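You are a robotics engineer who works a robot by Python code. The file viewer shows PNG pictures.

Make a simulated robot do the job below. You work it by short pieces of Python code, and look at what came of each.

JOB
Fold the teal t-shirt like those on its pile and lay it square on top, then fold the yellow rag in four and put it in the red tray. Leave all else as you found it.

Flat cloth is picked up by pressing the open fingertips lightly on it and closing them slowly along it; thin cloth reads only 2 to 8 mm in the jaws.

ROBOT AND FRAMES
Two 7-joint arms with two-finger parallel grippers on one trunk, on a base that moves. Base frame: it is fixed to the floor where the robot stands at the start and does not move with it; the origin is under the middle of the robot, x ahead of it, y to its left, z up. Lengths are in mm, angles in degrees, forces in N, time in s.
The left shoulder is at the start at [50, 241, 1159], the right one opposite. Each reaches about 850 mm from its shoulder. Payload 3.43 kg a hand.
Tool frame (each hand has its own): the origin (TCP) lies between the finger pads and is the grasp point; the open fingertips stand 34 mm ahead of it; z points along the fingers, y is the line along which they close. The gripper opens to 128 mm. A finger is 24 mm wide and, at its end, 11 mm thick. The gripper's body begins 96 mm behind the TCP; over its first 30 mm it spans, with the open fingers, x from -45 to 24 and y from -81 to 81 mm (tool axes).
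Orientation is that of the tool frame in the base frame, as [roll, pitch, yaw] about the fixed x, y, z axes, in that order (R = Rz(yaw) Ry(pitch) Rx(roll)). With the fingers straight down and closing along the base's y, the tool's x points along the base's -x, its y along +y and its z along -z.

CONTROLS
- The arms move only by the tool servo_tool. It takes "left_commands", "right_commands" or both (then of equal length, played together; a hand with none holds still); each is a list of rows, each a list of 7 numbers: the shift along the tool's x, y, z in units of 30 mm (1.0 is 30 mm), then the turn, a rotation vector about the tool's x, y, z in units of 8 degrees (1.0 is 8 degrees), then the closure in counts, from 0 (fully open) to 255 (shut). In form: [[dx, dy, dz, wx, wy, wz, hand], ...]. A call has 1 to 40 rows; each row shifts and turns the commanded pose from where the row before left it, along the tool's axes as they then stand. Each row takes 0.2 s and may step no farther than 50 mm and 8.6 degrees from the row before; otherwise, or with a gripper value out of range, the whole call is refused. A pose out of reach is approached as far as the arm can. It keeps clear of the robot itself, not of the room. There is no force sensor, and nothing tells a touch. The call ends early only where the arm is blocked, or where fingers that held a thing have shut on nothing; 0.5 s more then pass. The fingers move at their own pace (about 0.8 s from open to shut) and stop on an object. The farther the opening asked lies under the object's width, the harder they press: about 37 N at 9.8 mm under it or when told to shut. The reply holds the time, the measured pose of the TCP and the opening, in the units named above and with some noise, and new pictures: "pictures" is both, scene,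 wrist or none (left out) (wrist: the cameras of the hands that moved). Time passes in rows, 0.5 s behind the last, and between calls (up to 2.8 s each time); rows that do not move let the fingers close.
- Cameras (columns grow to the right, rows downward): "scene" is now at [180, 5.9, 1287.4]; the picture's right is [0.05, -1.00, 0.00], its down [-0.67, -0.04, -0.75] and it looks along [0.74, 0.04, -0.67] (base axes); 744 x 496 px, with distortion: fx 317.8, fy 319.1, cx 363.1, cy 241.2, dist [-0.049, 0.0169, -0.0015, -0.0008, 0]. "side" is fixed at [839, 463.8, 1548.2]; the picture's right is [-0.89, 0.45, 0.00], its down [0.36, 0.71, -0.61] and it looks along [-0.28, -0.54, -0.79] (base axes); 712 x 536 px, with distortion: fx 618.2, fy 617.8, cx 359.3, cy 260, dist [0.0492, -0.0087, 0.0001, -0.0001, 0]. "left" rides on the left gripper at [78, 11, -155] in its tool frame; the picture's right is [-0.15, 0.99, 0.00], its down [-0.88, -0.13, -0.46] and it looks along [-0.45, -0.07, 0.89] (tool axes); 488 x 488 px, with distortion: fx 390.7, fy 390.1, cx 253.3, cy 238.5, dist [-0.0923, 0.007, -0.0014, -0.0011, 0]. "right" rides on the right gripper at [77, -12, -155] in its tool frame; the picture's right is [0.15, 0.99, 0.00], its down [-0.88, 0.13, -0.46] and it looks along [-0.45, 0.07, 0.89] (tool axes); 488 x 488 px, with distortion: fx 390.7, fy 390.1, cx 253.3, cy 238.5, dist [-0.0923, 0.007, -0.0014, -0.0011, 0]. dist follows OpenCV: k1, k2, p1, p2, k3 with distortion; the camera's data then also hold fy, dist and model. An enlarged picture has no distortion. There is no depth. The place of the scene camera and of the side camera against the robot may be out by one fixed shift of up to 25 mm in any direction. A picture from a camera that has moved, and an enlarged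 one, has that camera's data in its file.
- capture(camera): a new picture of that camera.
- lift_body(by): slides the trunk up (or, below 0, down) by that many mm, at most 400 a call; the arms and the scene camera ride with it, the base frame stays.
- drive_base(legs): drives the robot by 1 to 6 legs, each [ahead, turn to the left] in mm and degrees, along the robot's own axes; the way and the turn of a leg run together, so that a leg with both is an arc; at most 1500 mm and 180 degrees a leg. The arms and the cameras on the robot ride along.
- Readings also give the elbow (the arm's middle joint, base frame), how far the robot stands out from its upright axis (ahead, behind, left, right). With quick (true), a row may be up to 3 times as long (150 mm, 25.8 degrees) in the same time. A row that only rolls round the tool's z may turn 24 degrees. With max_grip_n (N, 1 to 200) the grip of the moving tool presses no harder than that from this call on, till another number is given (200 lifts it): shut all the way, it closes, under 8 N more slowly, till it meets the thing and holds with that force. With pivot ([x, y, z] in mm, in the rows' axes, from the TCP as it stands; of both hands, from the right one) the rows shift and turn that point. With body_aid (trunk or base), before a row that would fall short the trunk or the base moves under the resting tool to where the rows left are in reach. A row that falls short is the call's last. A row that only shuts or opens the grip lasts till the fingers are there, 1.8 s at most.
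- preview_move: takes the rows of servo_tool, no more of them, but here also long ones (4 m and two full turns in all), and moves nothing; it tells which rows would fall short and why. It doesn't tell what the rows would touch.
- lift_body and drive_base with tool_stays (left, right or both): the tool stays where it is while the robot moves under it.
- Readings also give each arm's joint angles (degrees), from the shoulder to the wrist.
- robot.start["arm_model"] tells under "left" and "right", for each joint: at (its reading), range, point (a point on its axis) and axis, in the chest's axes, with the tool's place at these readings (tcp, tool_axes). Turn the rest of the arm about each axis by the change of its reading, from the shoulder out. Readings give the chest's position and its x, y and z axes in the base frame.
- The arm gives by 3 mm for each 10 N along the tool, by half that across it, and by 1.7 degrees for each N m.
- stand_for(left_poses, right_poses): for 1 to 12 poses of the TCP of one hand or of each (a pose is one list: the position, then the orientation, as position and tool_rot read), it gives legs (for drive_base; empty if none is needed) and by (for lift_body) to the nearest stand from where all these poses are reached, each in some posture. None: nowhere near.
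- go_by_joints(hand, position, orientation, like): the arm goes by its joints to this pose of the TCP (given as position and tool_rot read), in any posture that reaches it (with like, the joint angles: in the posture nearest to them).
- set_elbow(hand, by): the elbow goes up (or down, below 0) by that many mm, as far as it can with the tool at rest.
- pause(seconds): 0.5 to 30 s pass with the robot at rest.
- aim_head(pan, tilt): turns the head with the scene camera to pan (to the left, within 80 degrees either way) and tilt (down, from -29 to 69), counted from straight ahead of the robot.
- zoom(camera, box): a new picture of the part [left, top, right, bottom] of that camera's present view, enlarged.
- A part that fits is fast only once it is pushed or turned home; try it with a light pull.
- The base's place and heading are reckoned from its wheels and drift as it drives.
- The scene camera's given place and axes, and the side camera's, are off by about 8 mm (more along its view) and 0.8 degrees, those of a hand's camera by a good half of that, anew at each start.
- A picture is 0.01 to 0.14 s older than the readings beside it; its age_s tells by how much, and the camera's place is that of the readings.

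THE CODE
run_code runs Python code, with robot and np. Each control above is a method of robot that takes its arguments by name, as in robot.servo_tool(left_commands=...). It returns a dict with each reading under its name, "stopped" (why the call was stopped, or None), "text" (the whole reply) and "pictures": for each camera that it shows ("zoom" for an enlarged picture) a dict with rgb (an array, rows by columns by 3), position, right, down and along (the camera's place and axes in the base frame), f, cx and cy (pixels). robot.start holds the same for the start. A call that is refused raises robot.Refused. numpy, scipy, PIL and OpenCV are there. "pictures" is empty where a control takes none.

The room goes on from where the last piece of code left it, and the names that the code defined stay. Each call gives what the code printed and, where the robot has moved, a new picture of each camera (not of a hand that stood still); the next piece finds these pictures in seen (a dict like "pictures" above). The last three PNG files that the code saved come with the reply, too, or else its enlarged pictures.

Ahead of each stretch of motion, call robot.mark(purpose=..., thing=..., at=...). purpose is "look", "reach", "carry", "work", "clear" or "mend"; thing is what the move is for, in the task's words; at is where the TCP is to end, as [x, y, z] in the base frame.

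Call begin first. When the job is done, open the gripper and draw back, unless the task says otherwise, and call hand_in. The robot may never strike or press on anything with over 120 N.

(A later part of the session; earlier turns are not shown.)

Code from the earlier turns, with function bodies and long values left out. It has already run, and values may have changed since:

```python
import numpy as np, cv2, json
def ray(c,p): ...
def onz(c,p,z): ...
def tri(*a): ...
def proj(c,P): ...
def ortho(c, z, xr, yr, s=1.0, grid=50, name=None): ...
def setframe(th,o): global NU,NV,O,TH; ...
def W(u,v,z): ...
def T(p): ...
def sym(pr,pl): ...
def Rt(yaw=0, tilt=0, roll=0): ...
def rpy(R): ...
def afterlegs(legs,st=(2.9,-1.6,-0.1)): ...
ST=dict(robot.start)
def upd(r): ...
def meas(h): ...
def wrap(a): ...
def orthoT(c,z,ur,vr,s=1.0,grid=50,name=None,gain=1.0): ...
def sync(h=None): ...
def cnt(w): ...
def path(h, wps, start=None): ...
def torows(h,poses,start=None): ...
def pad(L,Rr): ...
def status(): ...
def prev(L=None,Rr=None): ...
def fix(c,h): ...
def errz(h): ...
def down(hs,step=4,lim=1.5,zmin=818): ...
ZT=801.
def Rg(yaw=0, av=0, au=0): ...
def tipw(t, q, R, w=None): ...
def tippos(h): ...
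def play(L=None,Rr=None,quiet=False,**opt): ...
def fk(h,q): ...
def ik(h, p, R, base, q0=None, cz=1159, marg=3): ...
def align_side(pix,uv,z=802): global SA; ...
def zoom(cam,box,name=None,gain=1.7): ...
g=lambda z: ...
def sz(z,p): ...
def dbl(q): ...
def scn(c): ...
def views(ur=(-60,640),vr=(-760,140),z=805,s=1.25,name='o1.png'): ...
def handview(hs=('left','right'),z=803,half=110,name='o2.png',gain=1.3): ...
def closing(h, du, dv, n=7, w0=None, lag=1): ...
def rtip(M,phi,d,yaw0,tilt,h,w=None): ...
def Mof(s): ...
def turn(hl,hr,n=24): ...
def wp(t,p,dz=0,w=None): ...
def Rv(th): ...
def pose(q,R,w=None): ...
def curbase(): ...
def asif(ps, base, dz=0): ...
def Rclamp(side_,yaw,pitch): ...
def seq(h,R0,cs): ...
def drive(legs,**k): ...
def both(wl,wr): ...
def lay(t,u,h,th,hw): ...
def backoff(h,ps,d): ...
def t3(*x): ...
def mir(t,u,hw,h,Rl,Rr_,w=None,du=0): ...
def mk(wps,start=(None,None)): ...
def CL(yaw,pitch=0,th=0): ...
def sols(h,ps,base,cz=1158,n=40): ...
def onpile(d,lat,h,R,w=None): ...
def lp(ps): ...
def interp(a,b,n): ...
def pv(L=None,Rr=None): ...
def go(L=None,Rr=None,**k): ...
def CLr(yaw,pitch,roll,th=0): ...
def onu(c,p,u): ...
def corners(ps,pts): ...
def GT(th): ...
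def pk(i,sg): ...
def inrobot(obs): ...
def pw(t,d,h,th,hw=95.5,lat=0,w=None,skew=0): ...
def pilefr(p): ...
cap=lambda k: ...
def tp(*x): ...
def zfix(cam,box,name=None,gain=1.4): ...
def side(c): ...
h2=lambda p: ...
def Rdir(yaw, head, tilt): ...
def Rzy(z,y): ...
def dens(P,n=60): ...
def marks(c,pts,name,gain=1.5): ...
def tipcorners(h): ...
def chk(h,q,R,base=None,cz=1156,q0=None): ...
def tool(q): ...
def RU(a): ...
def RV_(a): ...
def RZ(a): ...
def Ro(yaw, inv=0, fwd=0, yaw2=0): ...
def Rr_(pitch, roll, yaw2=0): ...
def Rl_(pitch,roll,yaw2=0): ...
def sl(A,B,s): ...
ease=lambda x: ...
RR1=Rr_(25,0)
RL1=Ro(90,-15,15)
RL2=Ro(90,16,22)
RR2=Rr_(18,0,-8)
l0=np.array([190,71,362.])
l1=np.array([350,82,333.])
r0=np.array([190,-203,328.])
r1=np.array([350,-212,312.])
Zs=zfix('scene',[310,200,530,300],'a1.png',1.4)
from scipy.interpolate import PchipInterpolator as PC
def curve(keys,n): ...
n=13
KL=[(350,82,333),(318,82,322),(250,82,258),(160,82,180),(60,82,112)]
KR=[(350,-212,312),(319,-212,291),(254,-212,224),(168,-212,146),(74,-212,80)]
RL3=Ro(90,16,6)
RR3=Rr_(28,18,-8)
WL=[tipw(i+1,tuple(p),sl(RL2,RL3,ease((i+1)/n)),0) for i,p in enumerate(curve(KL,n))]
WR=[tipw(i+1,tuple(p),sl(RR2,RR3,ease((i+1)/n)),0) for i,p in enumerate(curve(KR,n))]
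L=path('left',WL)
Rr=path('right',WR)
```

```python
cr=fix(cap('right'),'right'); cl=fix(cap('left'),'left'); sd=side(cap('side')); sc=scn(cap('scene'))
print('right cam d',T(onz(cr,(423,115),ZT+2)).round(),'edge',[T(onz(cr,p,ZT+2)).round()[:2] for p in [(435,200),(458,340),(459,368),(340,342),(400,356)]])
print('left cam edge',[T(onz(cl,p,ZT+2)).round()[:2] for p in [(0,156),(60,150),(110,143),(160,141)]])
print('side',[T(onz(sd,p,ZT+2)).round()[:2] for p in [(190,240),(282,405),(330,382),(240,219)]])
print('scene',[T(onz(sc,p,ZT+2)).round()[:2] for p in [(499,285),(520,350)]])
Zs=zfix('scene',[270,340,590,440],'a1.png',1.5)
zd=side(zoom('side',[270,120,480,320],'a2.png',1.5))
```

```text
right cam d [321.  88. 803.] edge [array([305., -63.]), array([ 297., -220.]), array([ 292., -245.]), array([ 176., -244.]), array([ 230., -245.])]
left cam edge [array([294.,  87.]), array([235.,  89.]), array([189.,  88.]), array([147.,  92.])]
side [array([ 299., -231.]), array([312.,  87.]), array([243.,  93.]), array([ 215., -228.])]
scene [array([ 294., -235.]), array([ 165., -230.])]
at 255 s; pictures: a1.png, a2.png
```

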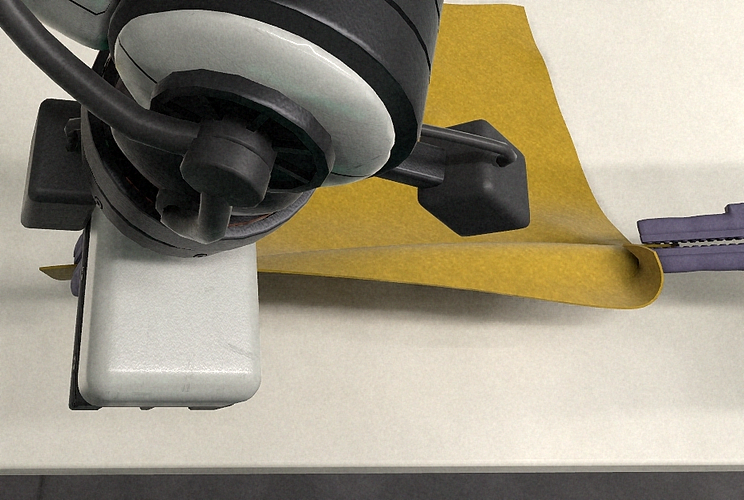

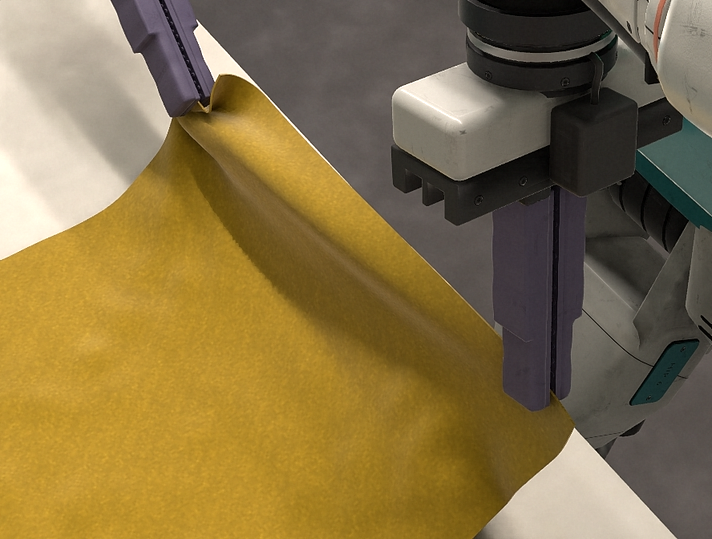

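```python
print('c',t3((Zs,(38,268)),(zd,(575,432))))
n=13
KL=[(60,82,112),(105,76,128),(155,70,126),(225,63,82),(291,59,22)]
KR=[(74,-212,80),(108,-217,96),(146,-222,95),(200,-228,66),(256,-231,24)]
RL4=Ro(90,16,-12); RR4=Rr_(40,-65,3)
WL=[tipw(i+1,tuple(p),sl(RL3,RL4,ease((i+1)/n)),0) for i,p in enumerate(curve(KL,n))]
WR=[tipw(i+1,tuple(p),sl(RR3,RR4,(i+1)/n),0) for i,p in enumerate(curve(KR,n))]
L=path('left',WL);Rr=path('right',WR)
robot.mark(purpose='work',thing='yellow rag',at=list(map(float,W(298,50,ZT+54))))
go(L,Rr)
views((80,400),(-330,170),805,1.5)
```

```text
c (array([ 59., 107., 107.]), [0.3, 0.3])
left uvz [296.8  49.8 855.8] err [-1.   0.1  0.8] rot err 0.4 w 1.9 q [88.0, -10.4, -109.5, 36.5, -78.5, 96.7, -45.7] elbow [ 125.  182. 1140.]
right uvz [ 256.7 -257.   847.4] err [-0.6 -0.   0.5] rot err 0.2 w 2.0 q [39.1, 49.1, -34.0, 71.6, -73.3, 88.8, -22.0] elbow [ -33. -451. 1003.]
base [-228.   17.] -0.2 chest z 1156.9 t 258.4
tips [290.1  59.1  22.8] [ 255.4 -231.1   24.4]
at 259 s; pictures: scene, right, left, side, o1.png
```

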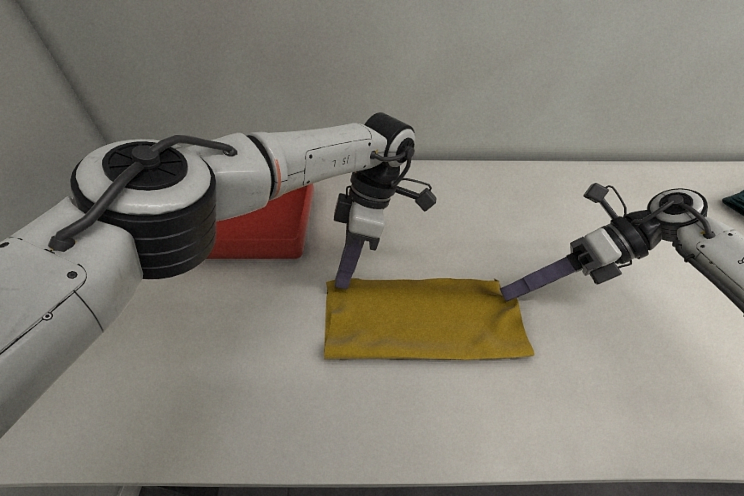

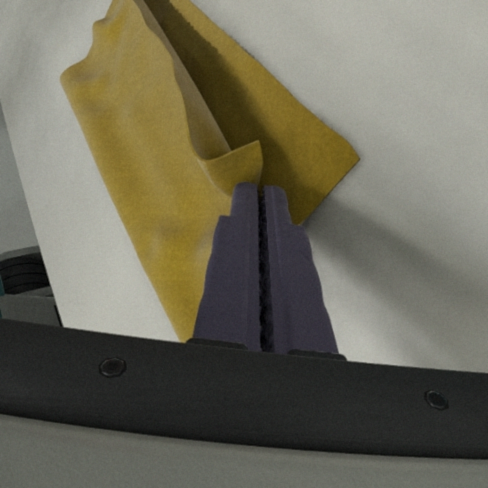

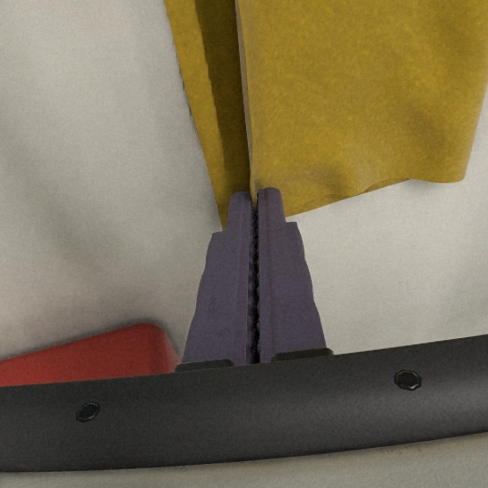

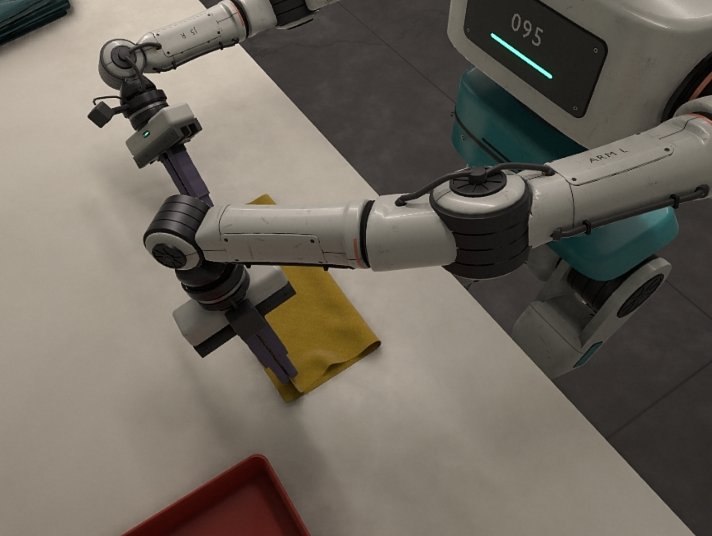

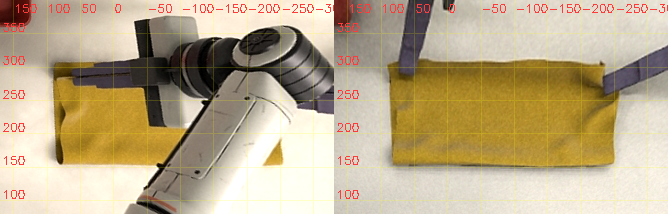

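```python
zr=zfix('right',[150,60,400,310],'a1.png',1.9)
zd=side(zoom('side',[240,310,400,430],'a2.png',1.6))
Zs=zfix('scene',[305,240,555,380],'a3.png',1.6)
cr=fix(cap('right'),'right'); cl=fix(cap('left'),'left')
print('a',T(onz(cr,(360,158),ZT+2)).round(), 'edge',T(onz(cr,(190,0),ZT+2)).round(),T(onz(cr,(302,224),ZT+2)).round())
print('left far edge',[T(onz(cl,p,ZT+2)).round() for p in [(165,0),(222,228),(286,217),(400,182),(463,180)]])
```

```text
a [ 306. -247.  803.] edge [307. -43. 803.] [ 259. -247.  803.]
left far edge [array([309., -41., 803.]), array([311.,  80., 803.]), array([272.,  86., 803.]), array([196.,  83., 803.]), array([147.,  96., 803.])]
at 259 s; pictures: a1.png, a2.png, a3.png
```

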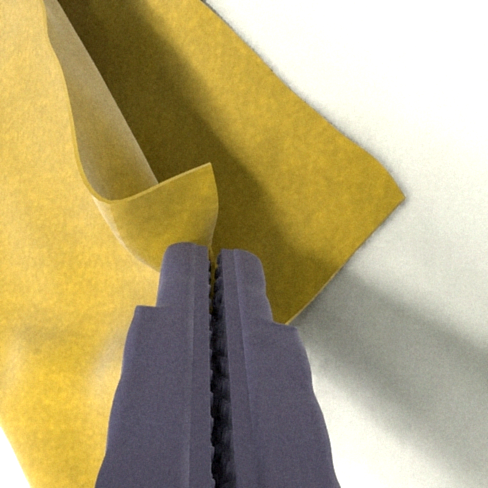

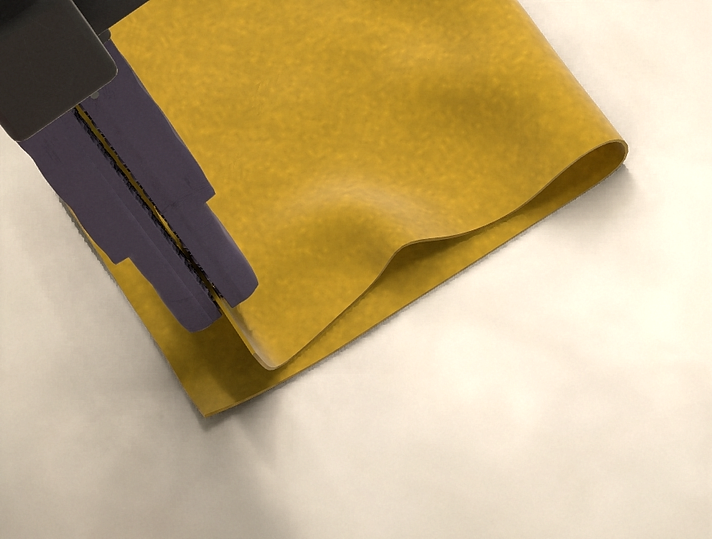

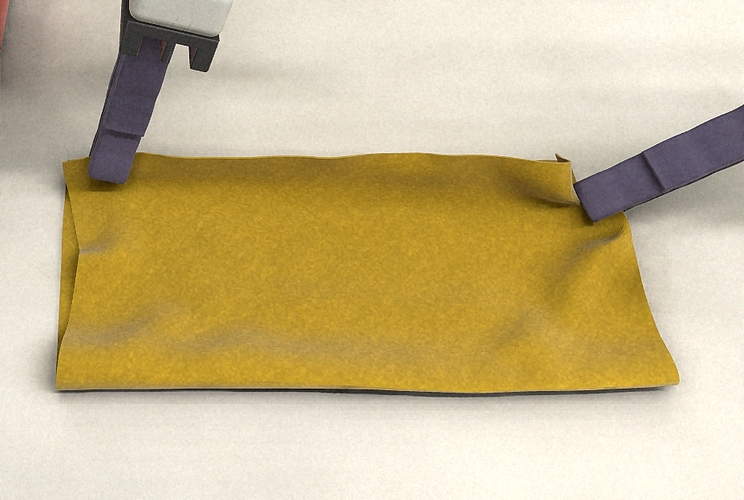

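```python
RR5=Rr_(42,-72,-28); RL5=Ro(90,12,-10)
L=path('left',[tipw(4,(298,61,13),RL5,0)]); Rr=path('right',[tipw(4,(263,-234,19),RR5,0)])
robot.mark(purpose='work',thing='yellow rag',at=list(map(float,W(304,54,ZT+46))))
go(L,Rr)
zr=zfix('right',[150,60,400,310],'a1.png',1.9)
Zs=zfix('scene',[305,240,555,380],'a3.png',1.6)
```

```text
Traceback (most recent call last):
  File "code123", line 4, in <module>
    go(L,Rr)
    ~~^^^^^^
  File "code58", line 11, in go
    return play(L,Rr,**k)
  File "code17", line 17, in play
    r=upd(robot.servo_tool(**kw))
          ~~~~~~~~~~~~~~~~^^^^^^
Refused: row 1 steps farther than a row can; nothing moved
at 259 s; pictures: scene, side
```

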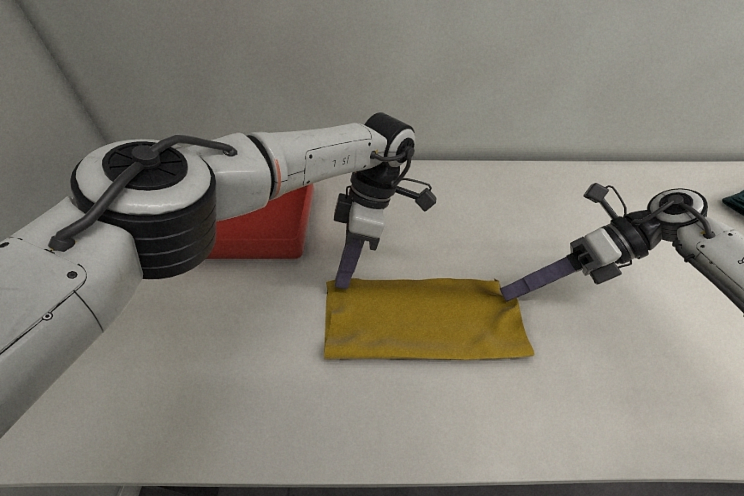

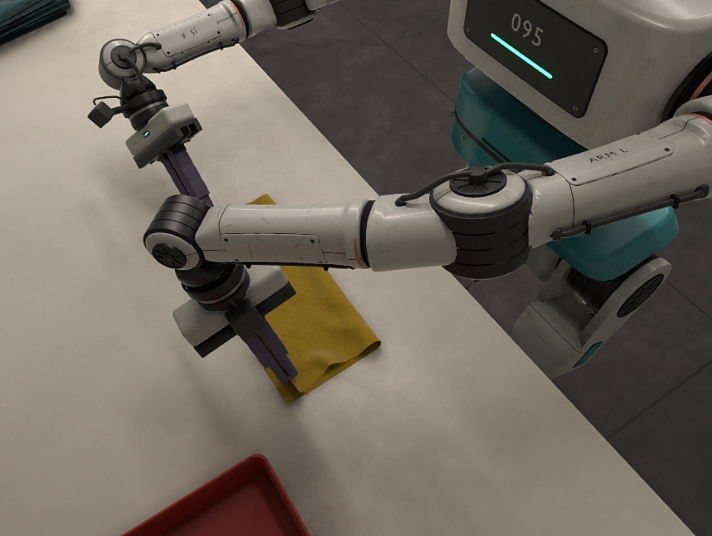

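```python
L=path('left',[tipw(5,(298,61,13),RL5,0)]); Rr=path('right',[tipw(5,(263,-234,19),RR5,0)])
robot.mark(purpose='work',thing='yellow rag',at=list(map(float,W(304,54,ZT+46))))
go(L,Rr)
zr=zfix('right',[150,60,400,310],'a1.png',1.9)
Zs=zfix('scene',[305,240,555,380],'a3.png',1.6)
```

```text
left uvz [303.   53.5 847.2] err [-0.8 -0.4  0.4] rot err 0.4 w 1.9 q [88.2, -5.5, -108.3, 43.0, -78.6, 91.7, -43.4] elbow [ 131.  209. 1141.]
right uvz [ 251.1 -256.8  843.2] err [-0.  -0.5  0.4] rot err 0.4 w 2.0 q [18.6, 64.3, -28.4, 99.8, -78.1, 53.6, 16.9] elbow [-118. -499. 1027.]
base [-228.   17.] -0.2 chest z 1156.8 t 260.1
tips [297.4  60.5  13.4] [ 263.  -234.7   19.3]
at 260 s; pictures: scene, right, left, side, a1.png, a3.png
```

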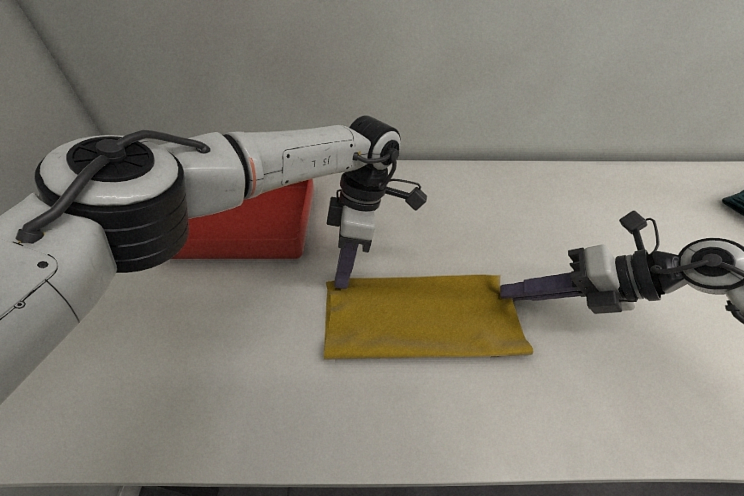

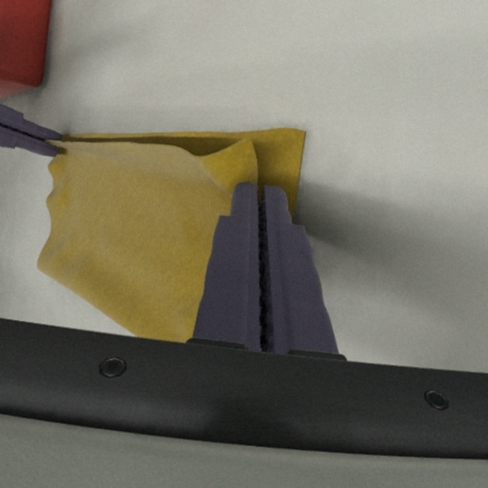

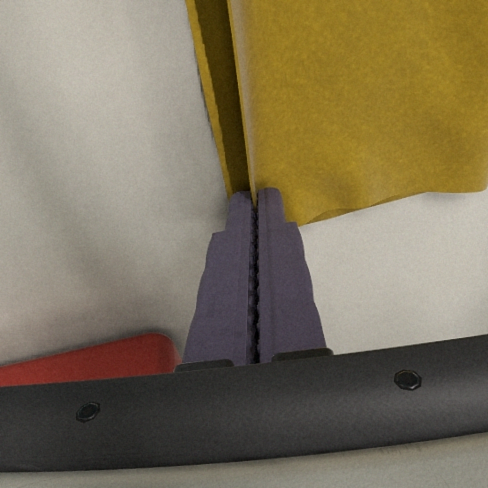

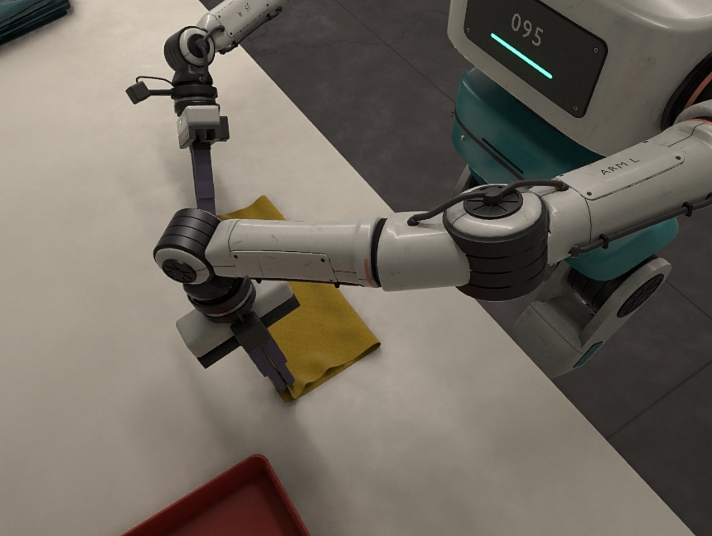

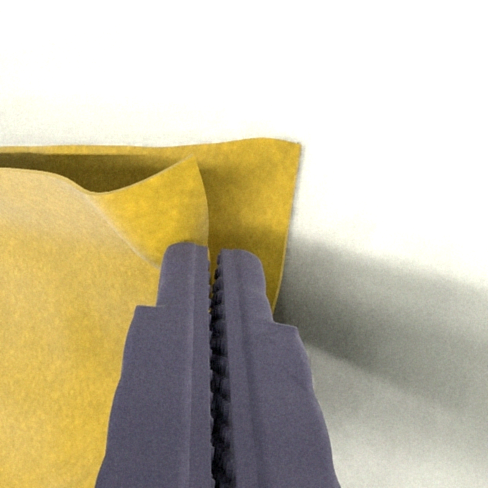

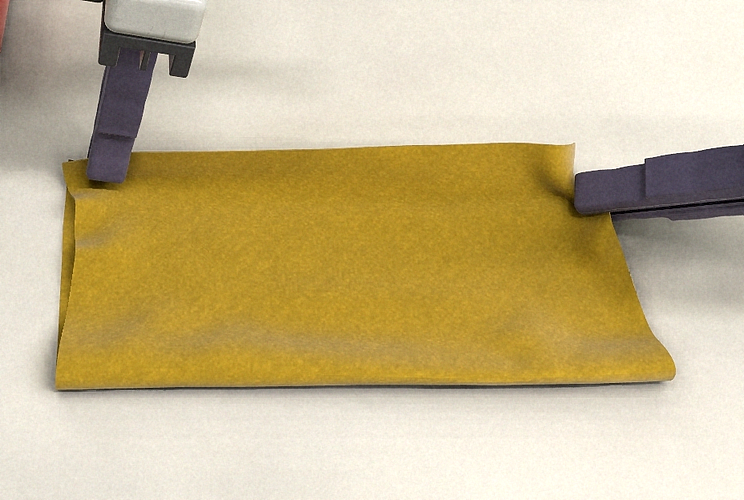

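```python
L=path('left',[tipw(1,(298,61,13),RL5,16),tipw(3,(303,61,36),RL5,18),tipw(6,(285,45,85),Ro(75,5,-3),40)])
Rr=path('right',[tipw(1,(263,-234,19),RR5,13),tipw(3,(251,-260,33),RR5,14),tipw(6,(262,-262,85),Rr_(58,-80,-18),40)])
robot.mark(purpose='clear',thing='yellow rag',at=list(map(float,W(287,42,ZT+119))))
go(L,Rr)
views((80,400),(-330,170),805,1.5)
Zs=zfix('scene',[305,240,555,380],'a3.png',1.6)
```

```text
left uvz [285.7  41.7 920.7] err [-1.1 -0.3  0.9] rot err 0.6 w 40.0 q [98.5, 6.1, -104.1, 68.1, -77.3, 86.6, -45.0] elbow [ 132.  270. 1197.]
right uvz [ 256.  -279.7  915.7] err [-0.5 -0.6  0.9] rot err 0.4 w 40.5 q [42.8, 61.5, -34.4, 97.0, -85.8, 82.6, 32.0] elbow [ -61. -491. 1052.]
base [-228.   17.] -0.2 chest z 1156.3 t 262.5
tips [284.2  44.6  85.9] [ 261.6 -262.8   85.8]
at 262 s; pictures: scene, right, left, side, o1.png, a3.png
```

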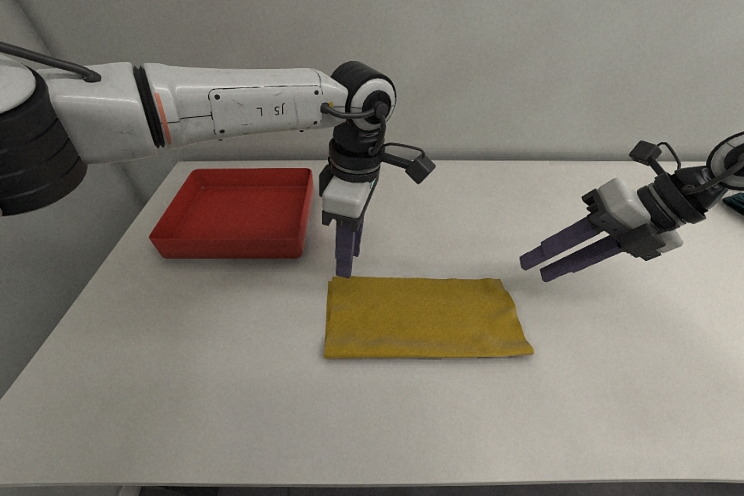

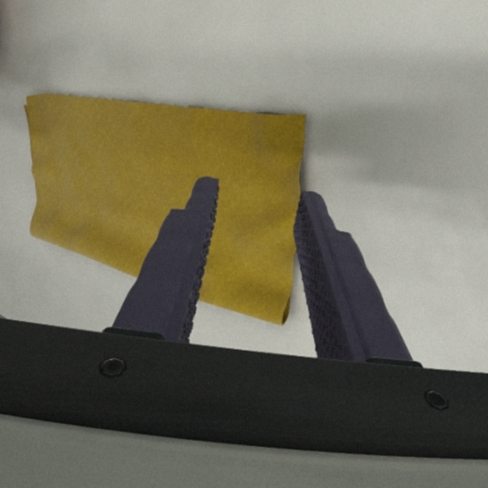

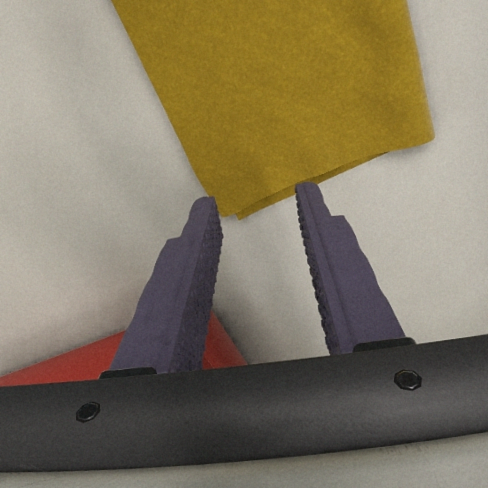

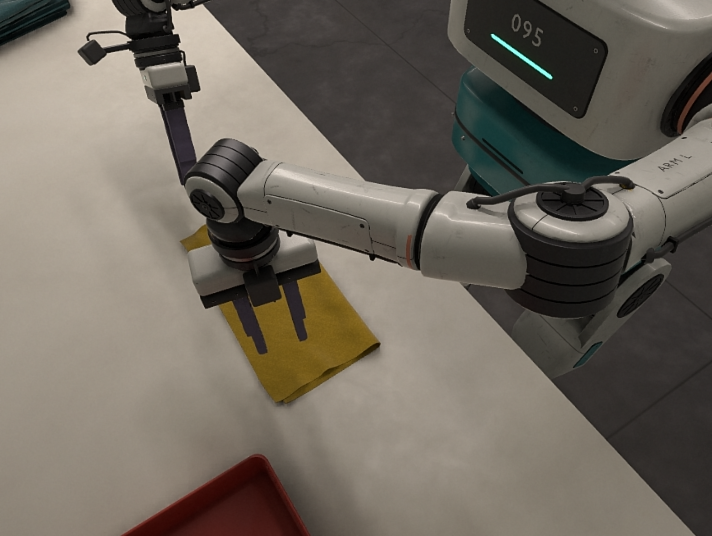

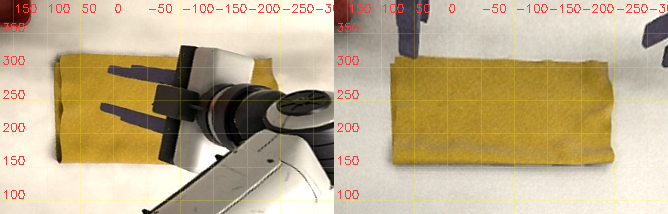

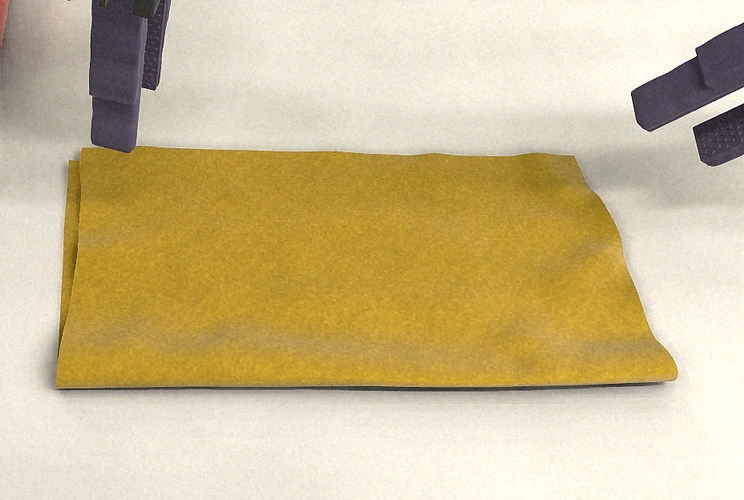

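```python
cr=fix(cap('right'),'right'); cl=fix(cap('left'),'left'); sd=side(cap('side')); sc=scn(cap('scene'))
f=lambda c,ps,h=4:[T(onz(c,p,ZT+h)).round(1)[:2].tolist() for p in ps]
print('right',f(cr,[(306,115),(301,190),(295,250),(283,324),(26,97),(24,106),(30,234),(160,103),(200,300)]))
print('left',f(cl,[(240,219),(226,216),(435,138),(112,0),(407,0),(340,175)]))
print('side',f(sd,[(181,242),(277,403),(286,403),(380,344),(326,272)]))
print('scene',f(Zs,[(82,148),(69,161),(57,388),(676,378),(575,155),(622,240),(330,152),(360,386)]))
orthoT(cr,ZT+4,(100,360),(-300,130),2,50,'a1.png',1.4); orthoT(cl,ZT+4,(100,360),(-300,130),2,50,'a2.png',1.4); orthoT(Zs,ZT+4,(100,360),(-300,130),2,50,'a3.png',1.4)
```

```text
right [[306.8, -251.4], [254.9, -251.9], [209.0, -251.0], [143.8, -245.9], [315.2, 83.8], [305.4, 89.6], [150.0, 108.8], [311.1, -118.7], [140.5, -161.7]]
left [[310.2, 83.4], [318.6, 76.5], [155.1, 85.3], [316.4, -80.5], [153.0, -9.5], [228.7, 82.7]]
side [[312.5, -233.0], [315.8, 82.1], [306.2, 88.4], [156.8, 83.2], [155.3, -61.9]]
scene [[314.7, 78.1], [304.1, 85.8], [153.4, 81.2], [157.2, -248.1], [307.3, -241.4], [243.0, -249.3], [310.6, -83.1], [153.7, -79.1]]
at 262 s; pictures: a1.png, a2.png, a3.png
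```

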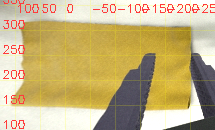

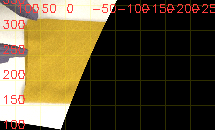

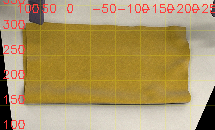

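```python
def keys(vc=270,phi=90,fwd=35,ut=530,ur=445):
    out=[]
    for (u,h) in [(ut,145),(ur,22)]:
        e=np.array([np.cos(np.radians(phi)),np.sin(np.radians(phi))])*60
        out.append(('left',(u+e[0],vc+e[1],h),Ro(270,-6,fwd,phi-90),[80,10,-90,50,-100,80,140]))
        out.append(('right',(u-e[0],vc-e[1],h),Ro(90,8,fwd,phi-90),[80,10,-90,50,-100,80,-150]))
    return out
for base in [(-228,17,15),(-190,27,15),(-170,17,0),(-190,80,15),(-170,150,0),(-200,120,10),(-228,150,0)]:
    print(base)
    for h,q,R_,q0 in keys():
        r=chk(h,q,R_,base=base,q0=q0); print('  ',h,np.round(q),r[0],r[1],r[2])
print('mid')
for base in [(-228,17,0),(-180,17,0)]:
    print(chk('left',(293,-82,0),Ro(180,0,-2),base=base,q0=[80,0,-90,50,-100,90,40]))
    print(chk('right',(174,-82,0),Ro(0,0,10),base=base,q0=[70,20,-80,90,-110,80,-110]))
print(ST.get('text','')[-1500:] if 'text' in ST else ST.keys())
```

```text
(-228, 17, 15)
   left [530. 330. 145.] [ 90.  -3. -80.   8. -90.  55.  80.] 10.7 [  65.  310. 1159.]
   right [530. 210. 145.] [ 111.   -8. -144.   59.  -96.   34. -169.] 66.5 [ 150.  -74. 1249.]
   left [445. 330.  22.] [  77.   24.  -87.   58. -107.   47.  111.] 0.0 [   5.  439. 1089.]
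   right [445. 210.  22.] [ 102.  -12. -144.   59.  -95.   37. -169.] 17.6 [ 151.  -53. 1201.]
(-190, 27, 15)
   left [530. 330. 145.] [ 88.  13. -81.  40. -99.  58. 100.] 0.0 [  79.  401. 1148.]
   right [530. 210. 145.] [ 115.   -8. -144.   66.  -92.   36. -169.] 49.5 [ 180.  -68. 1272.]
   left [445. 330.  22.] [  76.   31.  -88.   73. -113.   48.  122.] 0.0 [  20.  478. 1091.]
   right [445. 210.  22.] [ 105.  -11. -142.   66.  -94.   40. -169.] 0.1 [ 189.  -49. 1218.]
(-170, 17, 0)
   left [530. 330. 145.] [  86.   48.  -81.   76. -105.   61.  118.] 0.0 [ 101.  477. 1143.]
   right [530. 210. 145.] [ 109.  -20. -132.   58. -102.   37. -169.] 74.1 [ 155. -104. 1236.]
   left [445. 330.  22.] [  73.   60.  -88.   96. -120.   48.  134.] 0.0 [  44.  517. 1107.]
   right [445. 210.  22.] [  94.  -20. -125.   59. -114.   46. -169.] 30.6 [ 166. -103. 1165.]
(-190, 80, 15)
   left [530. 330. 145.] [  88.   10.  -83.   44. -102.   58.  109.] 0.0 [  86.  437. 1150.]
   right [530. 210. 145.] [ 118.   -1. -144.   74.  -96.   35. -169.] 41.2 [ 188.  -53. 1288.]
   left [445. 330.  22.] [  77.   26.  -90.   75. -118.   50.  131.] 0.0 [  36.  511. 1090.]
   right [445. 210.  22.] [  97.    8. -123.   78. -117.   53. -169.] 0.0 [ 225.  -84. 1184.]
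(-170, 150, 0)
   left [530. 330. 145.] [  88.   35.  -84.   79. -113.   65.  136.] 0.0 [ 146.  551. 1147.]
   right [530. 210. 145.] [ 119.  -11. -144.   74.  -97.   27. -169.] 49.4 [ 152.  -23. 1291.]
   left [445. 330.  22.] [  73.   44.  -88.   99. -132.   59.  153.] 0.0 [ 107.  592. 1087.]
   right [445. 210.  22.] [ 107.   -9. -139.   77. -104.   35. -169.] 0.0 [ 175.  -30. 1232.]
(-200, 120, 10)
   left [530. 330. 145.] [  89.   14.  -85.   51. -105.   59.  117.] 0.0 [  99.  474. 1151.]
   right [530. 210. 145.] [ 117.   -2. -144.   73.  -99.   32. -169.] 48.2 [ 166.  -40. 1284.]
   left [445. 330.  22.] [  76.   28.  -90.   79. -123.   53.  139.] 0.0 [  56.  540. 1089.]
   right [445. 210.  22.] [ 104.    1. -136.   77. -108.   40. -169.] 0.0 [ 189.  -48. 1219.]
(-228, 150, 0)
   left [530. 330. 145.] [  89.   25.  -85.   57. -108.   60.  124.] 0.0 [ 112.  502. 1151.]
   right [530. 210. 145.] [ 113.  -10. -144.   63. -103.   26. -169.] 72.4 [ 108.  -25. 1257.]
   left [445. 330.  22.] [  76.   37.  -89.   83. -126.   54.  145.] 0.0 [  74.  561. 1092.]
   right [445. 210.  22.] [ 104.  -12. -144.   67. -104.   29. -169.] 21.7 [ 118.  -17. 1214.]
mid
(array([ 79., -18., -88.,  34., -99.,  86.,  53.]), 0.0, array([ 106.,  143., 1102.]))
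(array([  70.,   33.,  -86.,  118., -118.,   91.,  -96.]), 0.0, array([  76., -378., 1064.]))
(array([  78.,  -10.,  -88.,   56., -101.,   88.,   66.]), 0.0, array([ 165.,  185., 1092.]))
(array([  68.,   34.,  -87.,  127., -120.,   94.,  -89.]), 0.0, array([ 118., -382., 1056.]))
time: 0.0
left_position: [368.1, 243.0, 1006.6]
left_tool_rot: [-179.8, 0.1, -179.8]
left_gripper_width: 128.0
left_joint angles: [96.9, 59.8, -80.9, 122.5, -78.8, 100.6, -115.8]
left_elbow: [221.0, 499.0, 1183.0]
right_position: [417.0, -141.4, 1032.1]
right_tool_rot: [180.0, 0.0, 180.0]
right_gripper_width: 128.0
right_joint angles: [103.7, 37.6, -86.5, 106.8, -76.0, 98.1, -109.4]
right_elbow: [300.0, -414.0, 1221.0]
trunk travel left (down, up): [-330.0, 71.0]
robot x, y, heading: [2.9, -1.6, -0.1]
stands out: [460.0, 280.0, 560.0, 470.0]
chest position: [0.0, -0.0, 1158.7]
chest axes: [[1.0, 0.0, 0.0], [0.0, 1.0, 0.0], [0.0, 0.0, 1.0]]
head pan, tilt: [3.1, 41.8]
at 262 s; pictures: none, as the robot has not moved
```

```python
def keys2(cfg,vc=268,phi=90,fwd=35,ut=530,ur=445):
    out=[]
    for (u,h) in [(ut,145),(ur,22)]:
        e=np.array([np.cos(np.radians(phi)),np.sin(np.radians(phi))])*57
        y=90 if cfg==1 else 270
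        out.append(('left',(u+e[0],vc+e[1],h),Ro(y,-12,fwd,phi-90),[80,20,-90,50,-100,60,-40 if cfg==1 else 120]))
        out.append(('right',(u-e[0],vc-e[1],h),Ro(y,12,fwd,phi-90),[80,10,-90,50,-100,60,140 if cfg==1 else -40]))
    return out
for cfg in (1,2):
  print('CFG',cfg)
  for base in [(-228,17,20),(-190,27,15),(-170,17,0),(-190,80,15),(-170,150,0)]:
    print(base)
    for h,q,R_,q0 in keys2(cfg):
        r=chk(h,q,R_,base=base,q0=q0); print('  ',h,np.round(q),r[0],r[1],r[2])
print('mid')
for base in [(-228,17,0),(-180,17,0)]:
    print(1,chk('left',(176,-82,0),Ro(180,0,12),base=base,q0=[80,0,-90,50,-100,90,40]),chk('right',(290,-82,0),Ro(180,0,-12),base=base,q0=[70,20,-80,90,-110,80,40]))
    print(2,chk('left',(290,-82,0),Ro(180,0,-12),base=base,q0=[80,0,-90,50,-100,90,40]),chk('right',(176,-82,0),Ro(180,0,12),base=base,q0=[70,20,-80,90,-110,80,40]))
```

```text
CFG 1
(-228, 17, 20)
   left [530. 325. 145.] [  89.   -6.  -84.    8.  -78.   53. -105.] 31.7 [  42.  316. 1154.]
   right [530. 211. 145.] [  92.    2.  -94.   38. -109.   60.  148.] 0.0 [ 191.  -80. 1165.]
   left [445. 325.  22.] [ 76.  14. -83.  43. -94.  47. -88.] 0.0 [  -2.  412. 1083.]
   right [445. 211.  22.] [  74.   11.  -85.   65. -137.   65.  169.] 0.0 [ 193. -127. 1072.]
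(-190, 27, 15)
   left [530. 325. 145.] [ 87.  13. -79.  36. -91.  58. -89.] 0.0 [  79.  401. 1146.]
   right [530. 211. 145.] [  92.    1.  -94.   47. -112.   62.  154.] 0.0 [ 216.  -98. 1167.]
   left [445. 325.  22.] [  77.   32.  -89.   70. -102.   44.  -68.] 0.0 [  16.  483. 1093.]
   right [445. 211.  22.] [  70.    7.  -81.   70. -143.   70.  169.] 0.0 [ 207. -133. 1051.]
(-170, 17, 0)
   left [530. 325. 145.] [ 86.  50. -83.  73. -96.  57. -70.] 0.0 [  96.  482. 1145.]
   right [530. 211. 145.] [  90.  -20.  -90.   33. -113.   56.  146.] 24.1 [ 164.  -99. 1155.]
   left [445. 325.  22.] [  75.   62.  -92.   94. -109.   41.  -55.] 0.0 [  39.  522. 1114.]
   right [445. 211.  22.] [  80.  -18. -100.   48. -125.   56.  167.] 0.0 [ 163. -109. 1101.]
(-190, 80, 15)
   left [530. 325. 145.] [ 88.  10. -82.  41. -94.  57. -79.] 0.0 [  84.  441. 1147.]
   right [530. 211. 145.] [  92.   12.  -93.   62. -115.   64.  157.] 0.0 [ 229. -106. 1166.]
   left [445. 325.  22.] [  78.   27.  -92.   73. -108.   44.  -57.] 0.0 [  32.  519. 1095.]
   right [445. 211.  22.] [  68.   17.  -79.   81. -144.   71.  169.] 0.0 [ 211. -134. 1045.]
(-170, 150, 0)
   left [530. 325. 145.] [  89.   37.  -87.   78. -106.   58.  -49.] 0.0 [ 139.  563. 1153.]
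   right [530. 211. 145.] [  92.    2.  -92.   57. -111.   60.  148.] 0.0 [ 190.  -79. 1164.]
   left [445. 325.  22.] [  75.   47.  -91.   98. -127.   50.  -30.] 0.0 [  99.  603. 1096.]
   right [445. 211.  22.] [  78.    9.  -95.   79. -133.   61.  169.] 0.0 [ 182. -120. 1088.]
CFG 2
(-228, 17, 20)
   left [530. 325. 145.] [ 89.  -6. -84.   8. -79.  53.  75.] 31.7 [  42.  316. 1154.]
   right [530. 211. 145.] [  92.    2.  -94.   38. -109.   60.  -32.] 0.0 [ 191.  -80. 1165.]
   left [445. 325.  22.] [ 76.  14. -83.  43. -94.  47.  92.] 0.0 [  -2.  412. 1082.]
   right [445. 211.  22.] [  81.   10.  -98.   65. -129.   60.   -5.] 0.0 [ 200. -123. 1105.]
(-190, 27, 15)
   left [530. 325. 145.] [ 87.  13. -79.  36. -91.  58.  91.] 0.0 [  79.  401. 1146.]
   right [530. 211. 145.] [  92.    1.  -94.   47. -112.   62.  -26.] 0.0 [ 216.  -98. 1167.]
   left [445. 325.  22.] [  76.   32.  -88.   70. -103.   44.  112.] 0.0 [  15.  483. 1089.]
   right [445. 211.  22.] [  79.    7.  -96.   70. -133.   63.   -3.] 0.0 [ 219. -131. 1096.]
(-170, 17, 0)
   left [530. 325. 145.] [ 86.  50. -82.  73. -96.  57. 110.] 0.0 [  96.  481. 1144.]
   right [530. 211. 145.] [  90.  -20.  -90.   33. -113.   56.  -34.] 24.0 [ 164.  -99. 1155.]
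   left [445. 325.  22.] [  74.   62.  -89.   94. -110.   41.  125.] 0.0 [  37.  522. 1110.]
   right [445. 211.  22.] [  80.  -18. -100.   48. -125.   56.  -13.] 0.0 [ 163. -109. 1101.]
(-190, 80, 15)
   left [530. 325. 145.] [ 88.  10. -82.  41. -94.  57. 101.] 0.0 [  84.  441. 1147.]
   right [530. 211. 145.] [  92.   12.  -93.   62. -115.   64.  -23.] 0.0 [ 229. -106. 1166.]
   left [445. 325.  22.] [  76.   27.  -89.   73. -109.   45.  122.] 0.0 [  31.  518. 1089.]
   right [445. 211.  22.] [  78.   17.  -94.   81. -135.   65.   -3.] 0.0 [ 224. -133. 1090.]
(-170, 150, 0)
   left [530. 325. 145.] [  88.   37.  -85.   78. -107.   59.  131.] 0.0 [ 139.  562. 1148.]
   right [530. 211. 145.] [  92.    2.  -92.   57. -111.   60.  -32.] 0.0 [ 190.  -80. 1164.]
   left [445. 325.  22.] [  73.   47.  -88.   98. -127.   51.  149.] 0.0 [  97.  603. 1090.]
   right [445. 211.  22.] [  78.    9.  -95.   79. -133.   61.  -11.] 0.0 [ 182. -120. 1088.]
mid
1 (array([  73.,   -4.,  -90.,   90., -119.,   91.,   93.]), 0.0, array([ 117.,  219., 1068.])) (array([ 74.,  13., -78.,  59., -99.,  98.,  45.]), 0.0, array([ 117., -277., 1076.]))
2 (array([ 80., -20., -90.,  25., -89.,  88.,  45.]), 19.0, array([ 102.,  133., 1107.])) (array([  64.,   33.,  -81.,  119., -123.,   94.,   82.]), 0.0, array([  67., -377., 1042.]))
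1 (array([  71.,   -4.,  -91.,   98., -121.,   95.,  101.]), 0.0, array([ 161.,  216., 1055.])) (array([ 72.,  20., -79.,  76., -98.,  98.,  55.]), 0.0, array([ 154., -313., 1068.]))
2 (array([ 77., -17., -85.,  36., -94.,  92.,  54.]), 0.0, array([ 154.,  147., 1095.])) (array([  62.,   34.,  -82.,  128., -126.,   98.,   89.]), 0.0, array([ 108., -380., 1031.]))
at 262 s; pictures: none, as the robot has not moved
```

```python
for base in [(-195,17,15),(-195,17,17)]:
    for h,q,R_,q0 in keys2(2,fwd=38):
        r=chk(h,q,R_,base=base,q0=q0); print('  ',h,np.round(q),r[0],r[1])
base=(-195,17,0)
for hh in (0,100,170):
    print(hh,chk('left',(290,-82,hh),Ro(180,0,-10),base=base,q0=[80,0,-90,50,-100,90,40]),chk('right',(176,-82,hh),Ro(180,0,12),base=base,q0=[70,20,-80,90,-110,80,40]))
robot.mark(purpose='reach',thing='yellow rag',at=list(map(float,W(318,42,ZT+119))))
drive([[33,0]])
status()
```

```text
left [530. 325. 145.] [ 86.  15. -79.  39. -91.  55.  91.] 0.0
   right [530. 211. 145.] [  92.   -1.  -95.   46. -115.   60.  -24.] 0.0
   left [445. 325.  22.] [  75.   33.  -87.   71. -104.   41.  111.] 0.0
   right [445. 211.  22.] [  79.    5.  -97.   68. -137.   63.   -1.] 0.0
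   left [530. 325. 145.] [ 87.  10. -78.  32. -90.  55.  87.] 0.0
   right [530. 211. 145.] [  92.    3.  -95.   51. -117.   61.  -21.] 0.0
   left [445. 325.  22.] [  75.   30.  -87.   68. -103.   41.  109.] 0.0
   right [445. 211.  22.] [  78.    8.  -96.   71. -137.   64.    0.] 0.0
0 (array([ 78., -19., -86.,  33., -95.,  91.,  51.]), 0.0, array([ 137.,  140., 1098.])) (array([  62.,   34.,  -81.,  126., -125.,   97.,   87.]), 0.0, array([  95., -380., 1034.]))
100 (array([ 88., -17., -81.,  38., -90., 100.,  55.]), 0.0, array([ 146.,  150., 1148.])) (array([  77.,   33.,  -75.,  129., -106.,  103.,   91.]), 0.0, array([ 121., -375., 1100.]))
170 (array([ 95., -19., -78.,  34., -88., 106.,  54.]), 0.0, array([ 141.,  141., 1187.])) (array([ 89.,  32., -72., 126., -93., 106.,  92.]), 0.0, array([ 128., -372., 1155.]))
[] None
left uvz [318.3  41.7 919.9] err [0. 0. 0.] rot err 0.0 w 40.0 q [98.4, 6.0, -104.1, 67.8, -77.2, 86.7, -45.1] elbow [ 165.  270. 1197.]
right uvz [ 288.6 -279.7  915.1] err [0. 0. 0.] rot err 0.0 w 40.5 q [42.6, 61.6, -34.3, 97.1, -85.7, 82.4, 31.8] elbow [ -30. -492. 1052.]
base [-192.   15.] -0.6 chest z 1156.3 t 263.6
tips [316.7  44.6  85.1] [ 294.3 -262.6   85.2]
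left uvz [318.3  41.7 919.9] err [0. 0. 0.] rot err 0.0 w 40.0 q [98.4, 6.0, -104.1, 67.8, -77.2, 86.7, -45.1] elbow [ 165.  270. 1197.]
right uvz [ 288.6 -279.7  915.1] err [0. 0. 0.] rot err 0.0 w 40.5 q [42.6, 61.6, -34.3, 97.1, -85.7, 82.4, 31.8] elbow [ -30. -492. 1052.]
base [-192.   15.] -0.6 chest z 1156.3 t 263.6
at 264 s; pictures: scene, right, left, side
```

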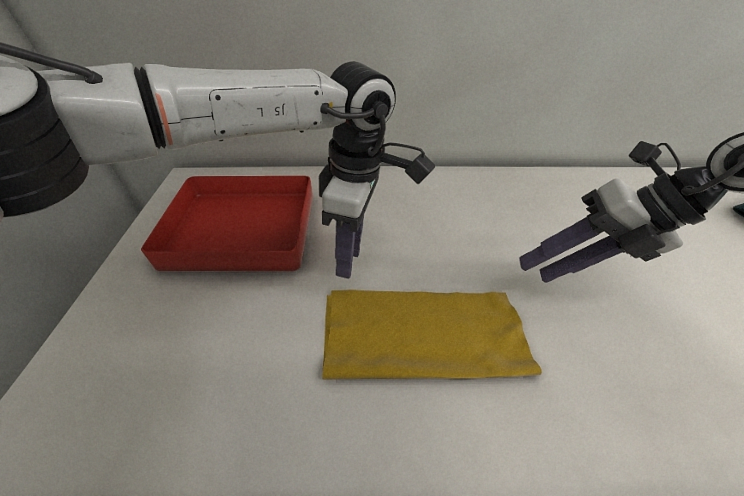

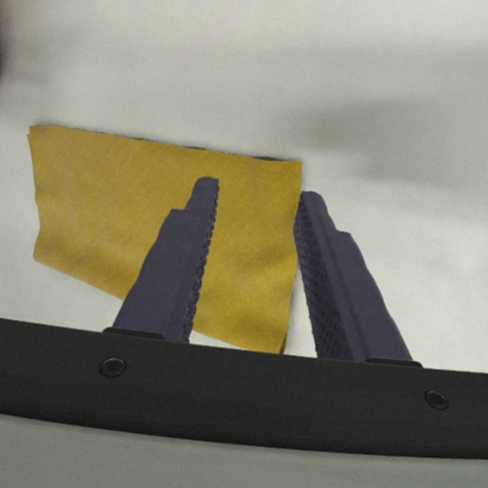

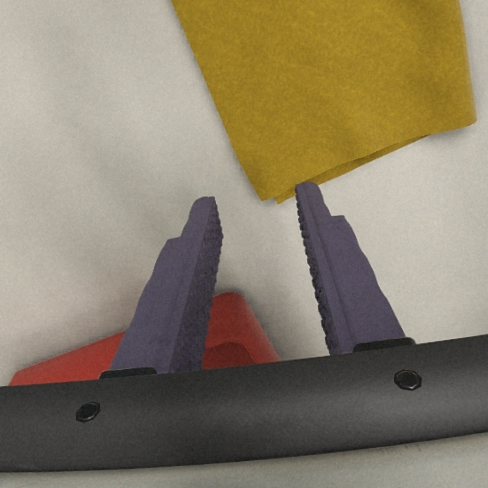

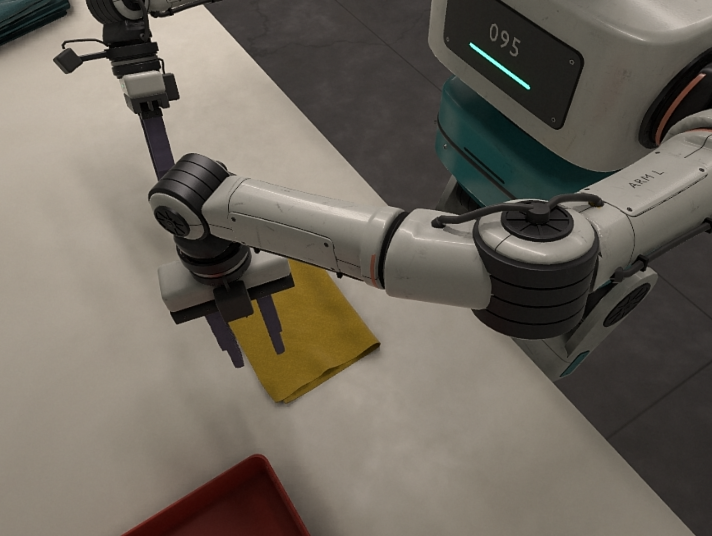

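```python
cr=fix(cap('right'),'right'); cl=fix(cap('left'),'left'); sc=scn(cap('scene'))
print('right',f(cr,[(302,162),(299,220),(292,290),(29,127),(27,135),(33,256)]))
print('left',f(cl,[(277,203),(262,200),(476,122),(173,0),(459,0),(380,156)]))
print('scene',f(sc,[(331,290),(326,295),(323,378),(541,373),(506,292),(521,320),(420,292),(430,378)]))
VM=-82
RLm=Ro(180,0,-10); RRm=Ro(180,0,13)
n=14
L=path('left',[tipw(7,(312,-20,80),sl(Ro(75,5,-3),RLm,0.5),55),tipw(n,(290,VM,30),RLm,64)])
Rr=path('right',[tipw(7,(210,-185,78),sl(Rr_(58,-80,-18),RRm,0.6),55),tipw(n,(177,VM,30),RRm,64)])
print(pv(L,Rr))
```

```text
right [[307.6, -251.0], [265.6, -252.3], [208.9, -251.3], [315.1, 84.0], [305.9, 89.9], [152.8, 109.3]]
left [[311.6, 83.1], [320.8, 76.0], [155.4, 86.1], [316.5, -65.0], [152.9, 2.7], [229.2, 81.0]]
scene [[316.2, 79.1], [305.2, 87.5], [155.9, 80.8], [158.8, -248.4], [308.7, -241.9], [250.2, -249.4], [310.7, -83.3], [154.6, -78.3]]
every row is in reach
at 264 s; pictures: scene, side
```

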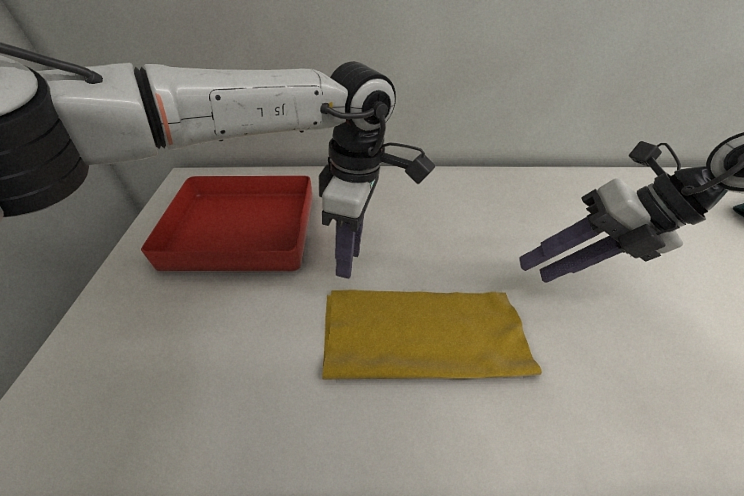

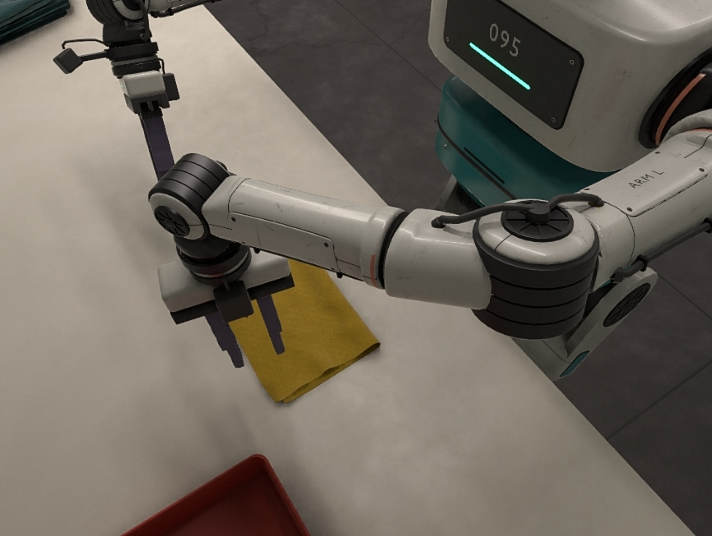

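```python
RLm=Ro(180,0,-8); RRm=Ro(180,0,11)
n=16
L=path('left',[tipw(7,(308,-20,80),sl(Ro(75,5,-3),RLm,0.5),55),tipw(14,(293,-76,42),RLm,64),tipw(n,(291,VM,26),RLm,64)])
Rr=path('right',[tipw(8,(200,-205,78),sl(Rr_(58,-80,-18),RRm,0.65),55),tipw(12,(180,-140,55),RRm,64),tipw(n,(177,VM,26),RRm,64)])
def gap(L,Rr):
    g=[]
    box=np.array([[x,y,z] for x in (-45,-10,24) for y in np.linspace(-85,85,9) for z in (-96,-126,-150)]+[[42*np.cos(a),42*np.sin(a),z] for a in np.linspace(0,6.28,12) for z in (-170,-200,-230)])
    cam=lambda s:np.array([[x,s*12+y,z] for x in (40,70,102) for y in (-22,22) for z in (-140,-165,-195)])
    for a,b in zip(L,Rr):
        A=a[0]+np.r_[box,cam(1)]@a[1].T; B=b[0]+np.r_[box,cam(-1)]@b[1].T
        g.append(round(float(np.linalg.norm(A[:,None]-B[None],axis=2).min())))
    return g
print(L[0][0],gap(L,Rr))
```

```text
[744.92178673  55.47800557 919.77181183] [179, 160, 138, 124, 122, 105, 88, 79, 57, 42, 9, 16, 22, 30, 29, 29]
at 264 s; pictures: none, as the robot has not moved
```

```python
L=path('left',[tipw(7,(318,-10,80),sl(Ro(75,5,-3),RLm,0.53),55),tipw(13,(303,-66,48),sl(Ro(75,5,-3),RLm,0.97),64),tipw(n,(291,VM,26),RLm,64)])
Rr=path('right',[tipw(7,(185,-225,80),sl(Rr_(58,-80,-18),RRm,0.55),55),tipw(12,(155,-145,58),RRm,64),tipw(n,(177,VM,26),RRm,64)])
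g=gap(L,Rr); print(g)
if min(g)>=25:
    robot.mark(purpose='reach',thing='yellow rag',at=list(map(float,W(296,VM,ZT+60))))
    go(L,Rr)
    handview(('left','right'),ZT+4,190)
```

```text
[179, 164, 149, 146, 152, 135, 128, 116, 94, 70, 45, 54, 56, 45, 34, 29]
left uvz [295.8 -82.1 860.8] err [ 0.1 -0.1  0.1] rot err 0.1 w 63.0 q [90.3, -16.3, -108.4, 41.0, -68.9, 82.8, 54.9] elbow [ 149.  152. 1151.]
right uvz [170.4 -82.  860.2] err [-0.1  0.  -0.2] rot err 0.2 w 62.5 q [62.8, 32.7, -76.0, 126.1, -120.7, 101.4, 86.0] elbow [  97. -376. 1036.]
base [-191.   15.] -0.6 chest z 1155.8 t 267.3
tips [291.  -82.1  26.1] [177.  -82.   25.8]
at 267 s; pictures: scene, right, left, side, o2.png
```

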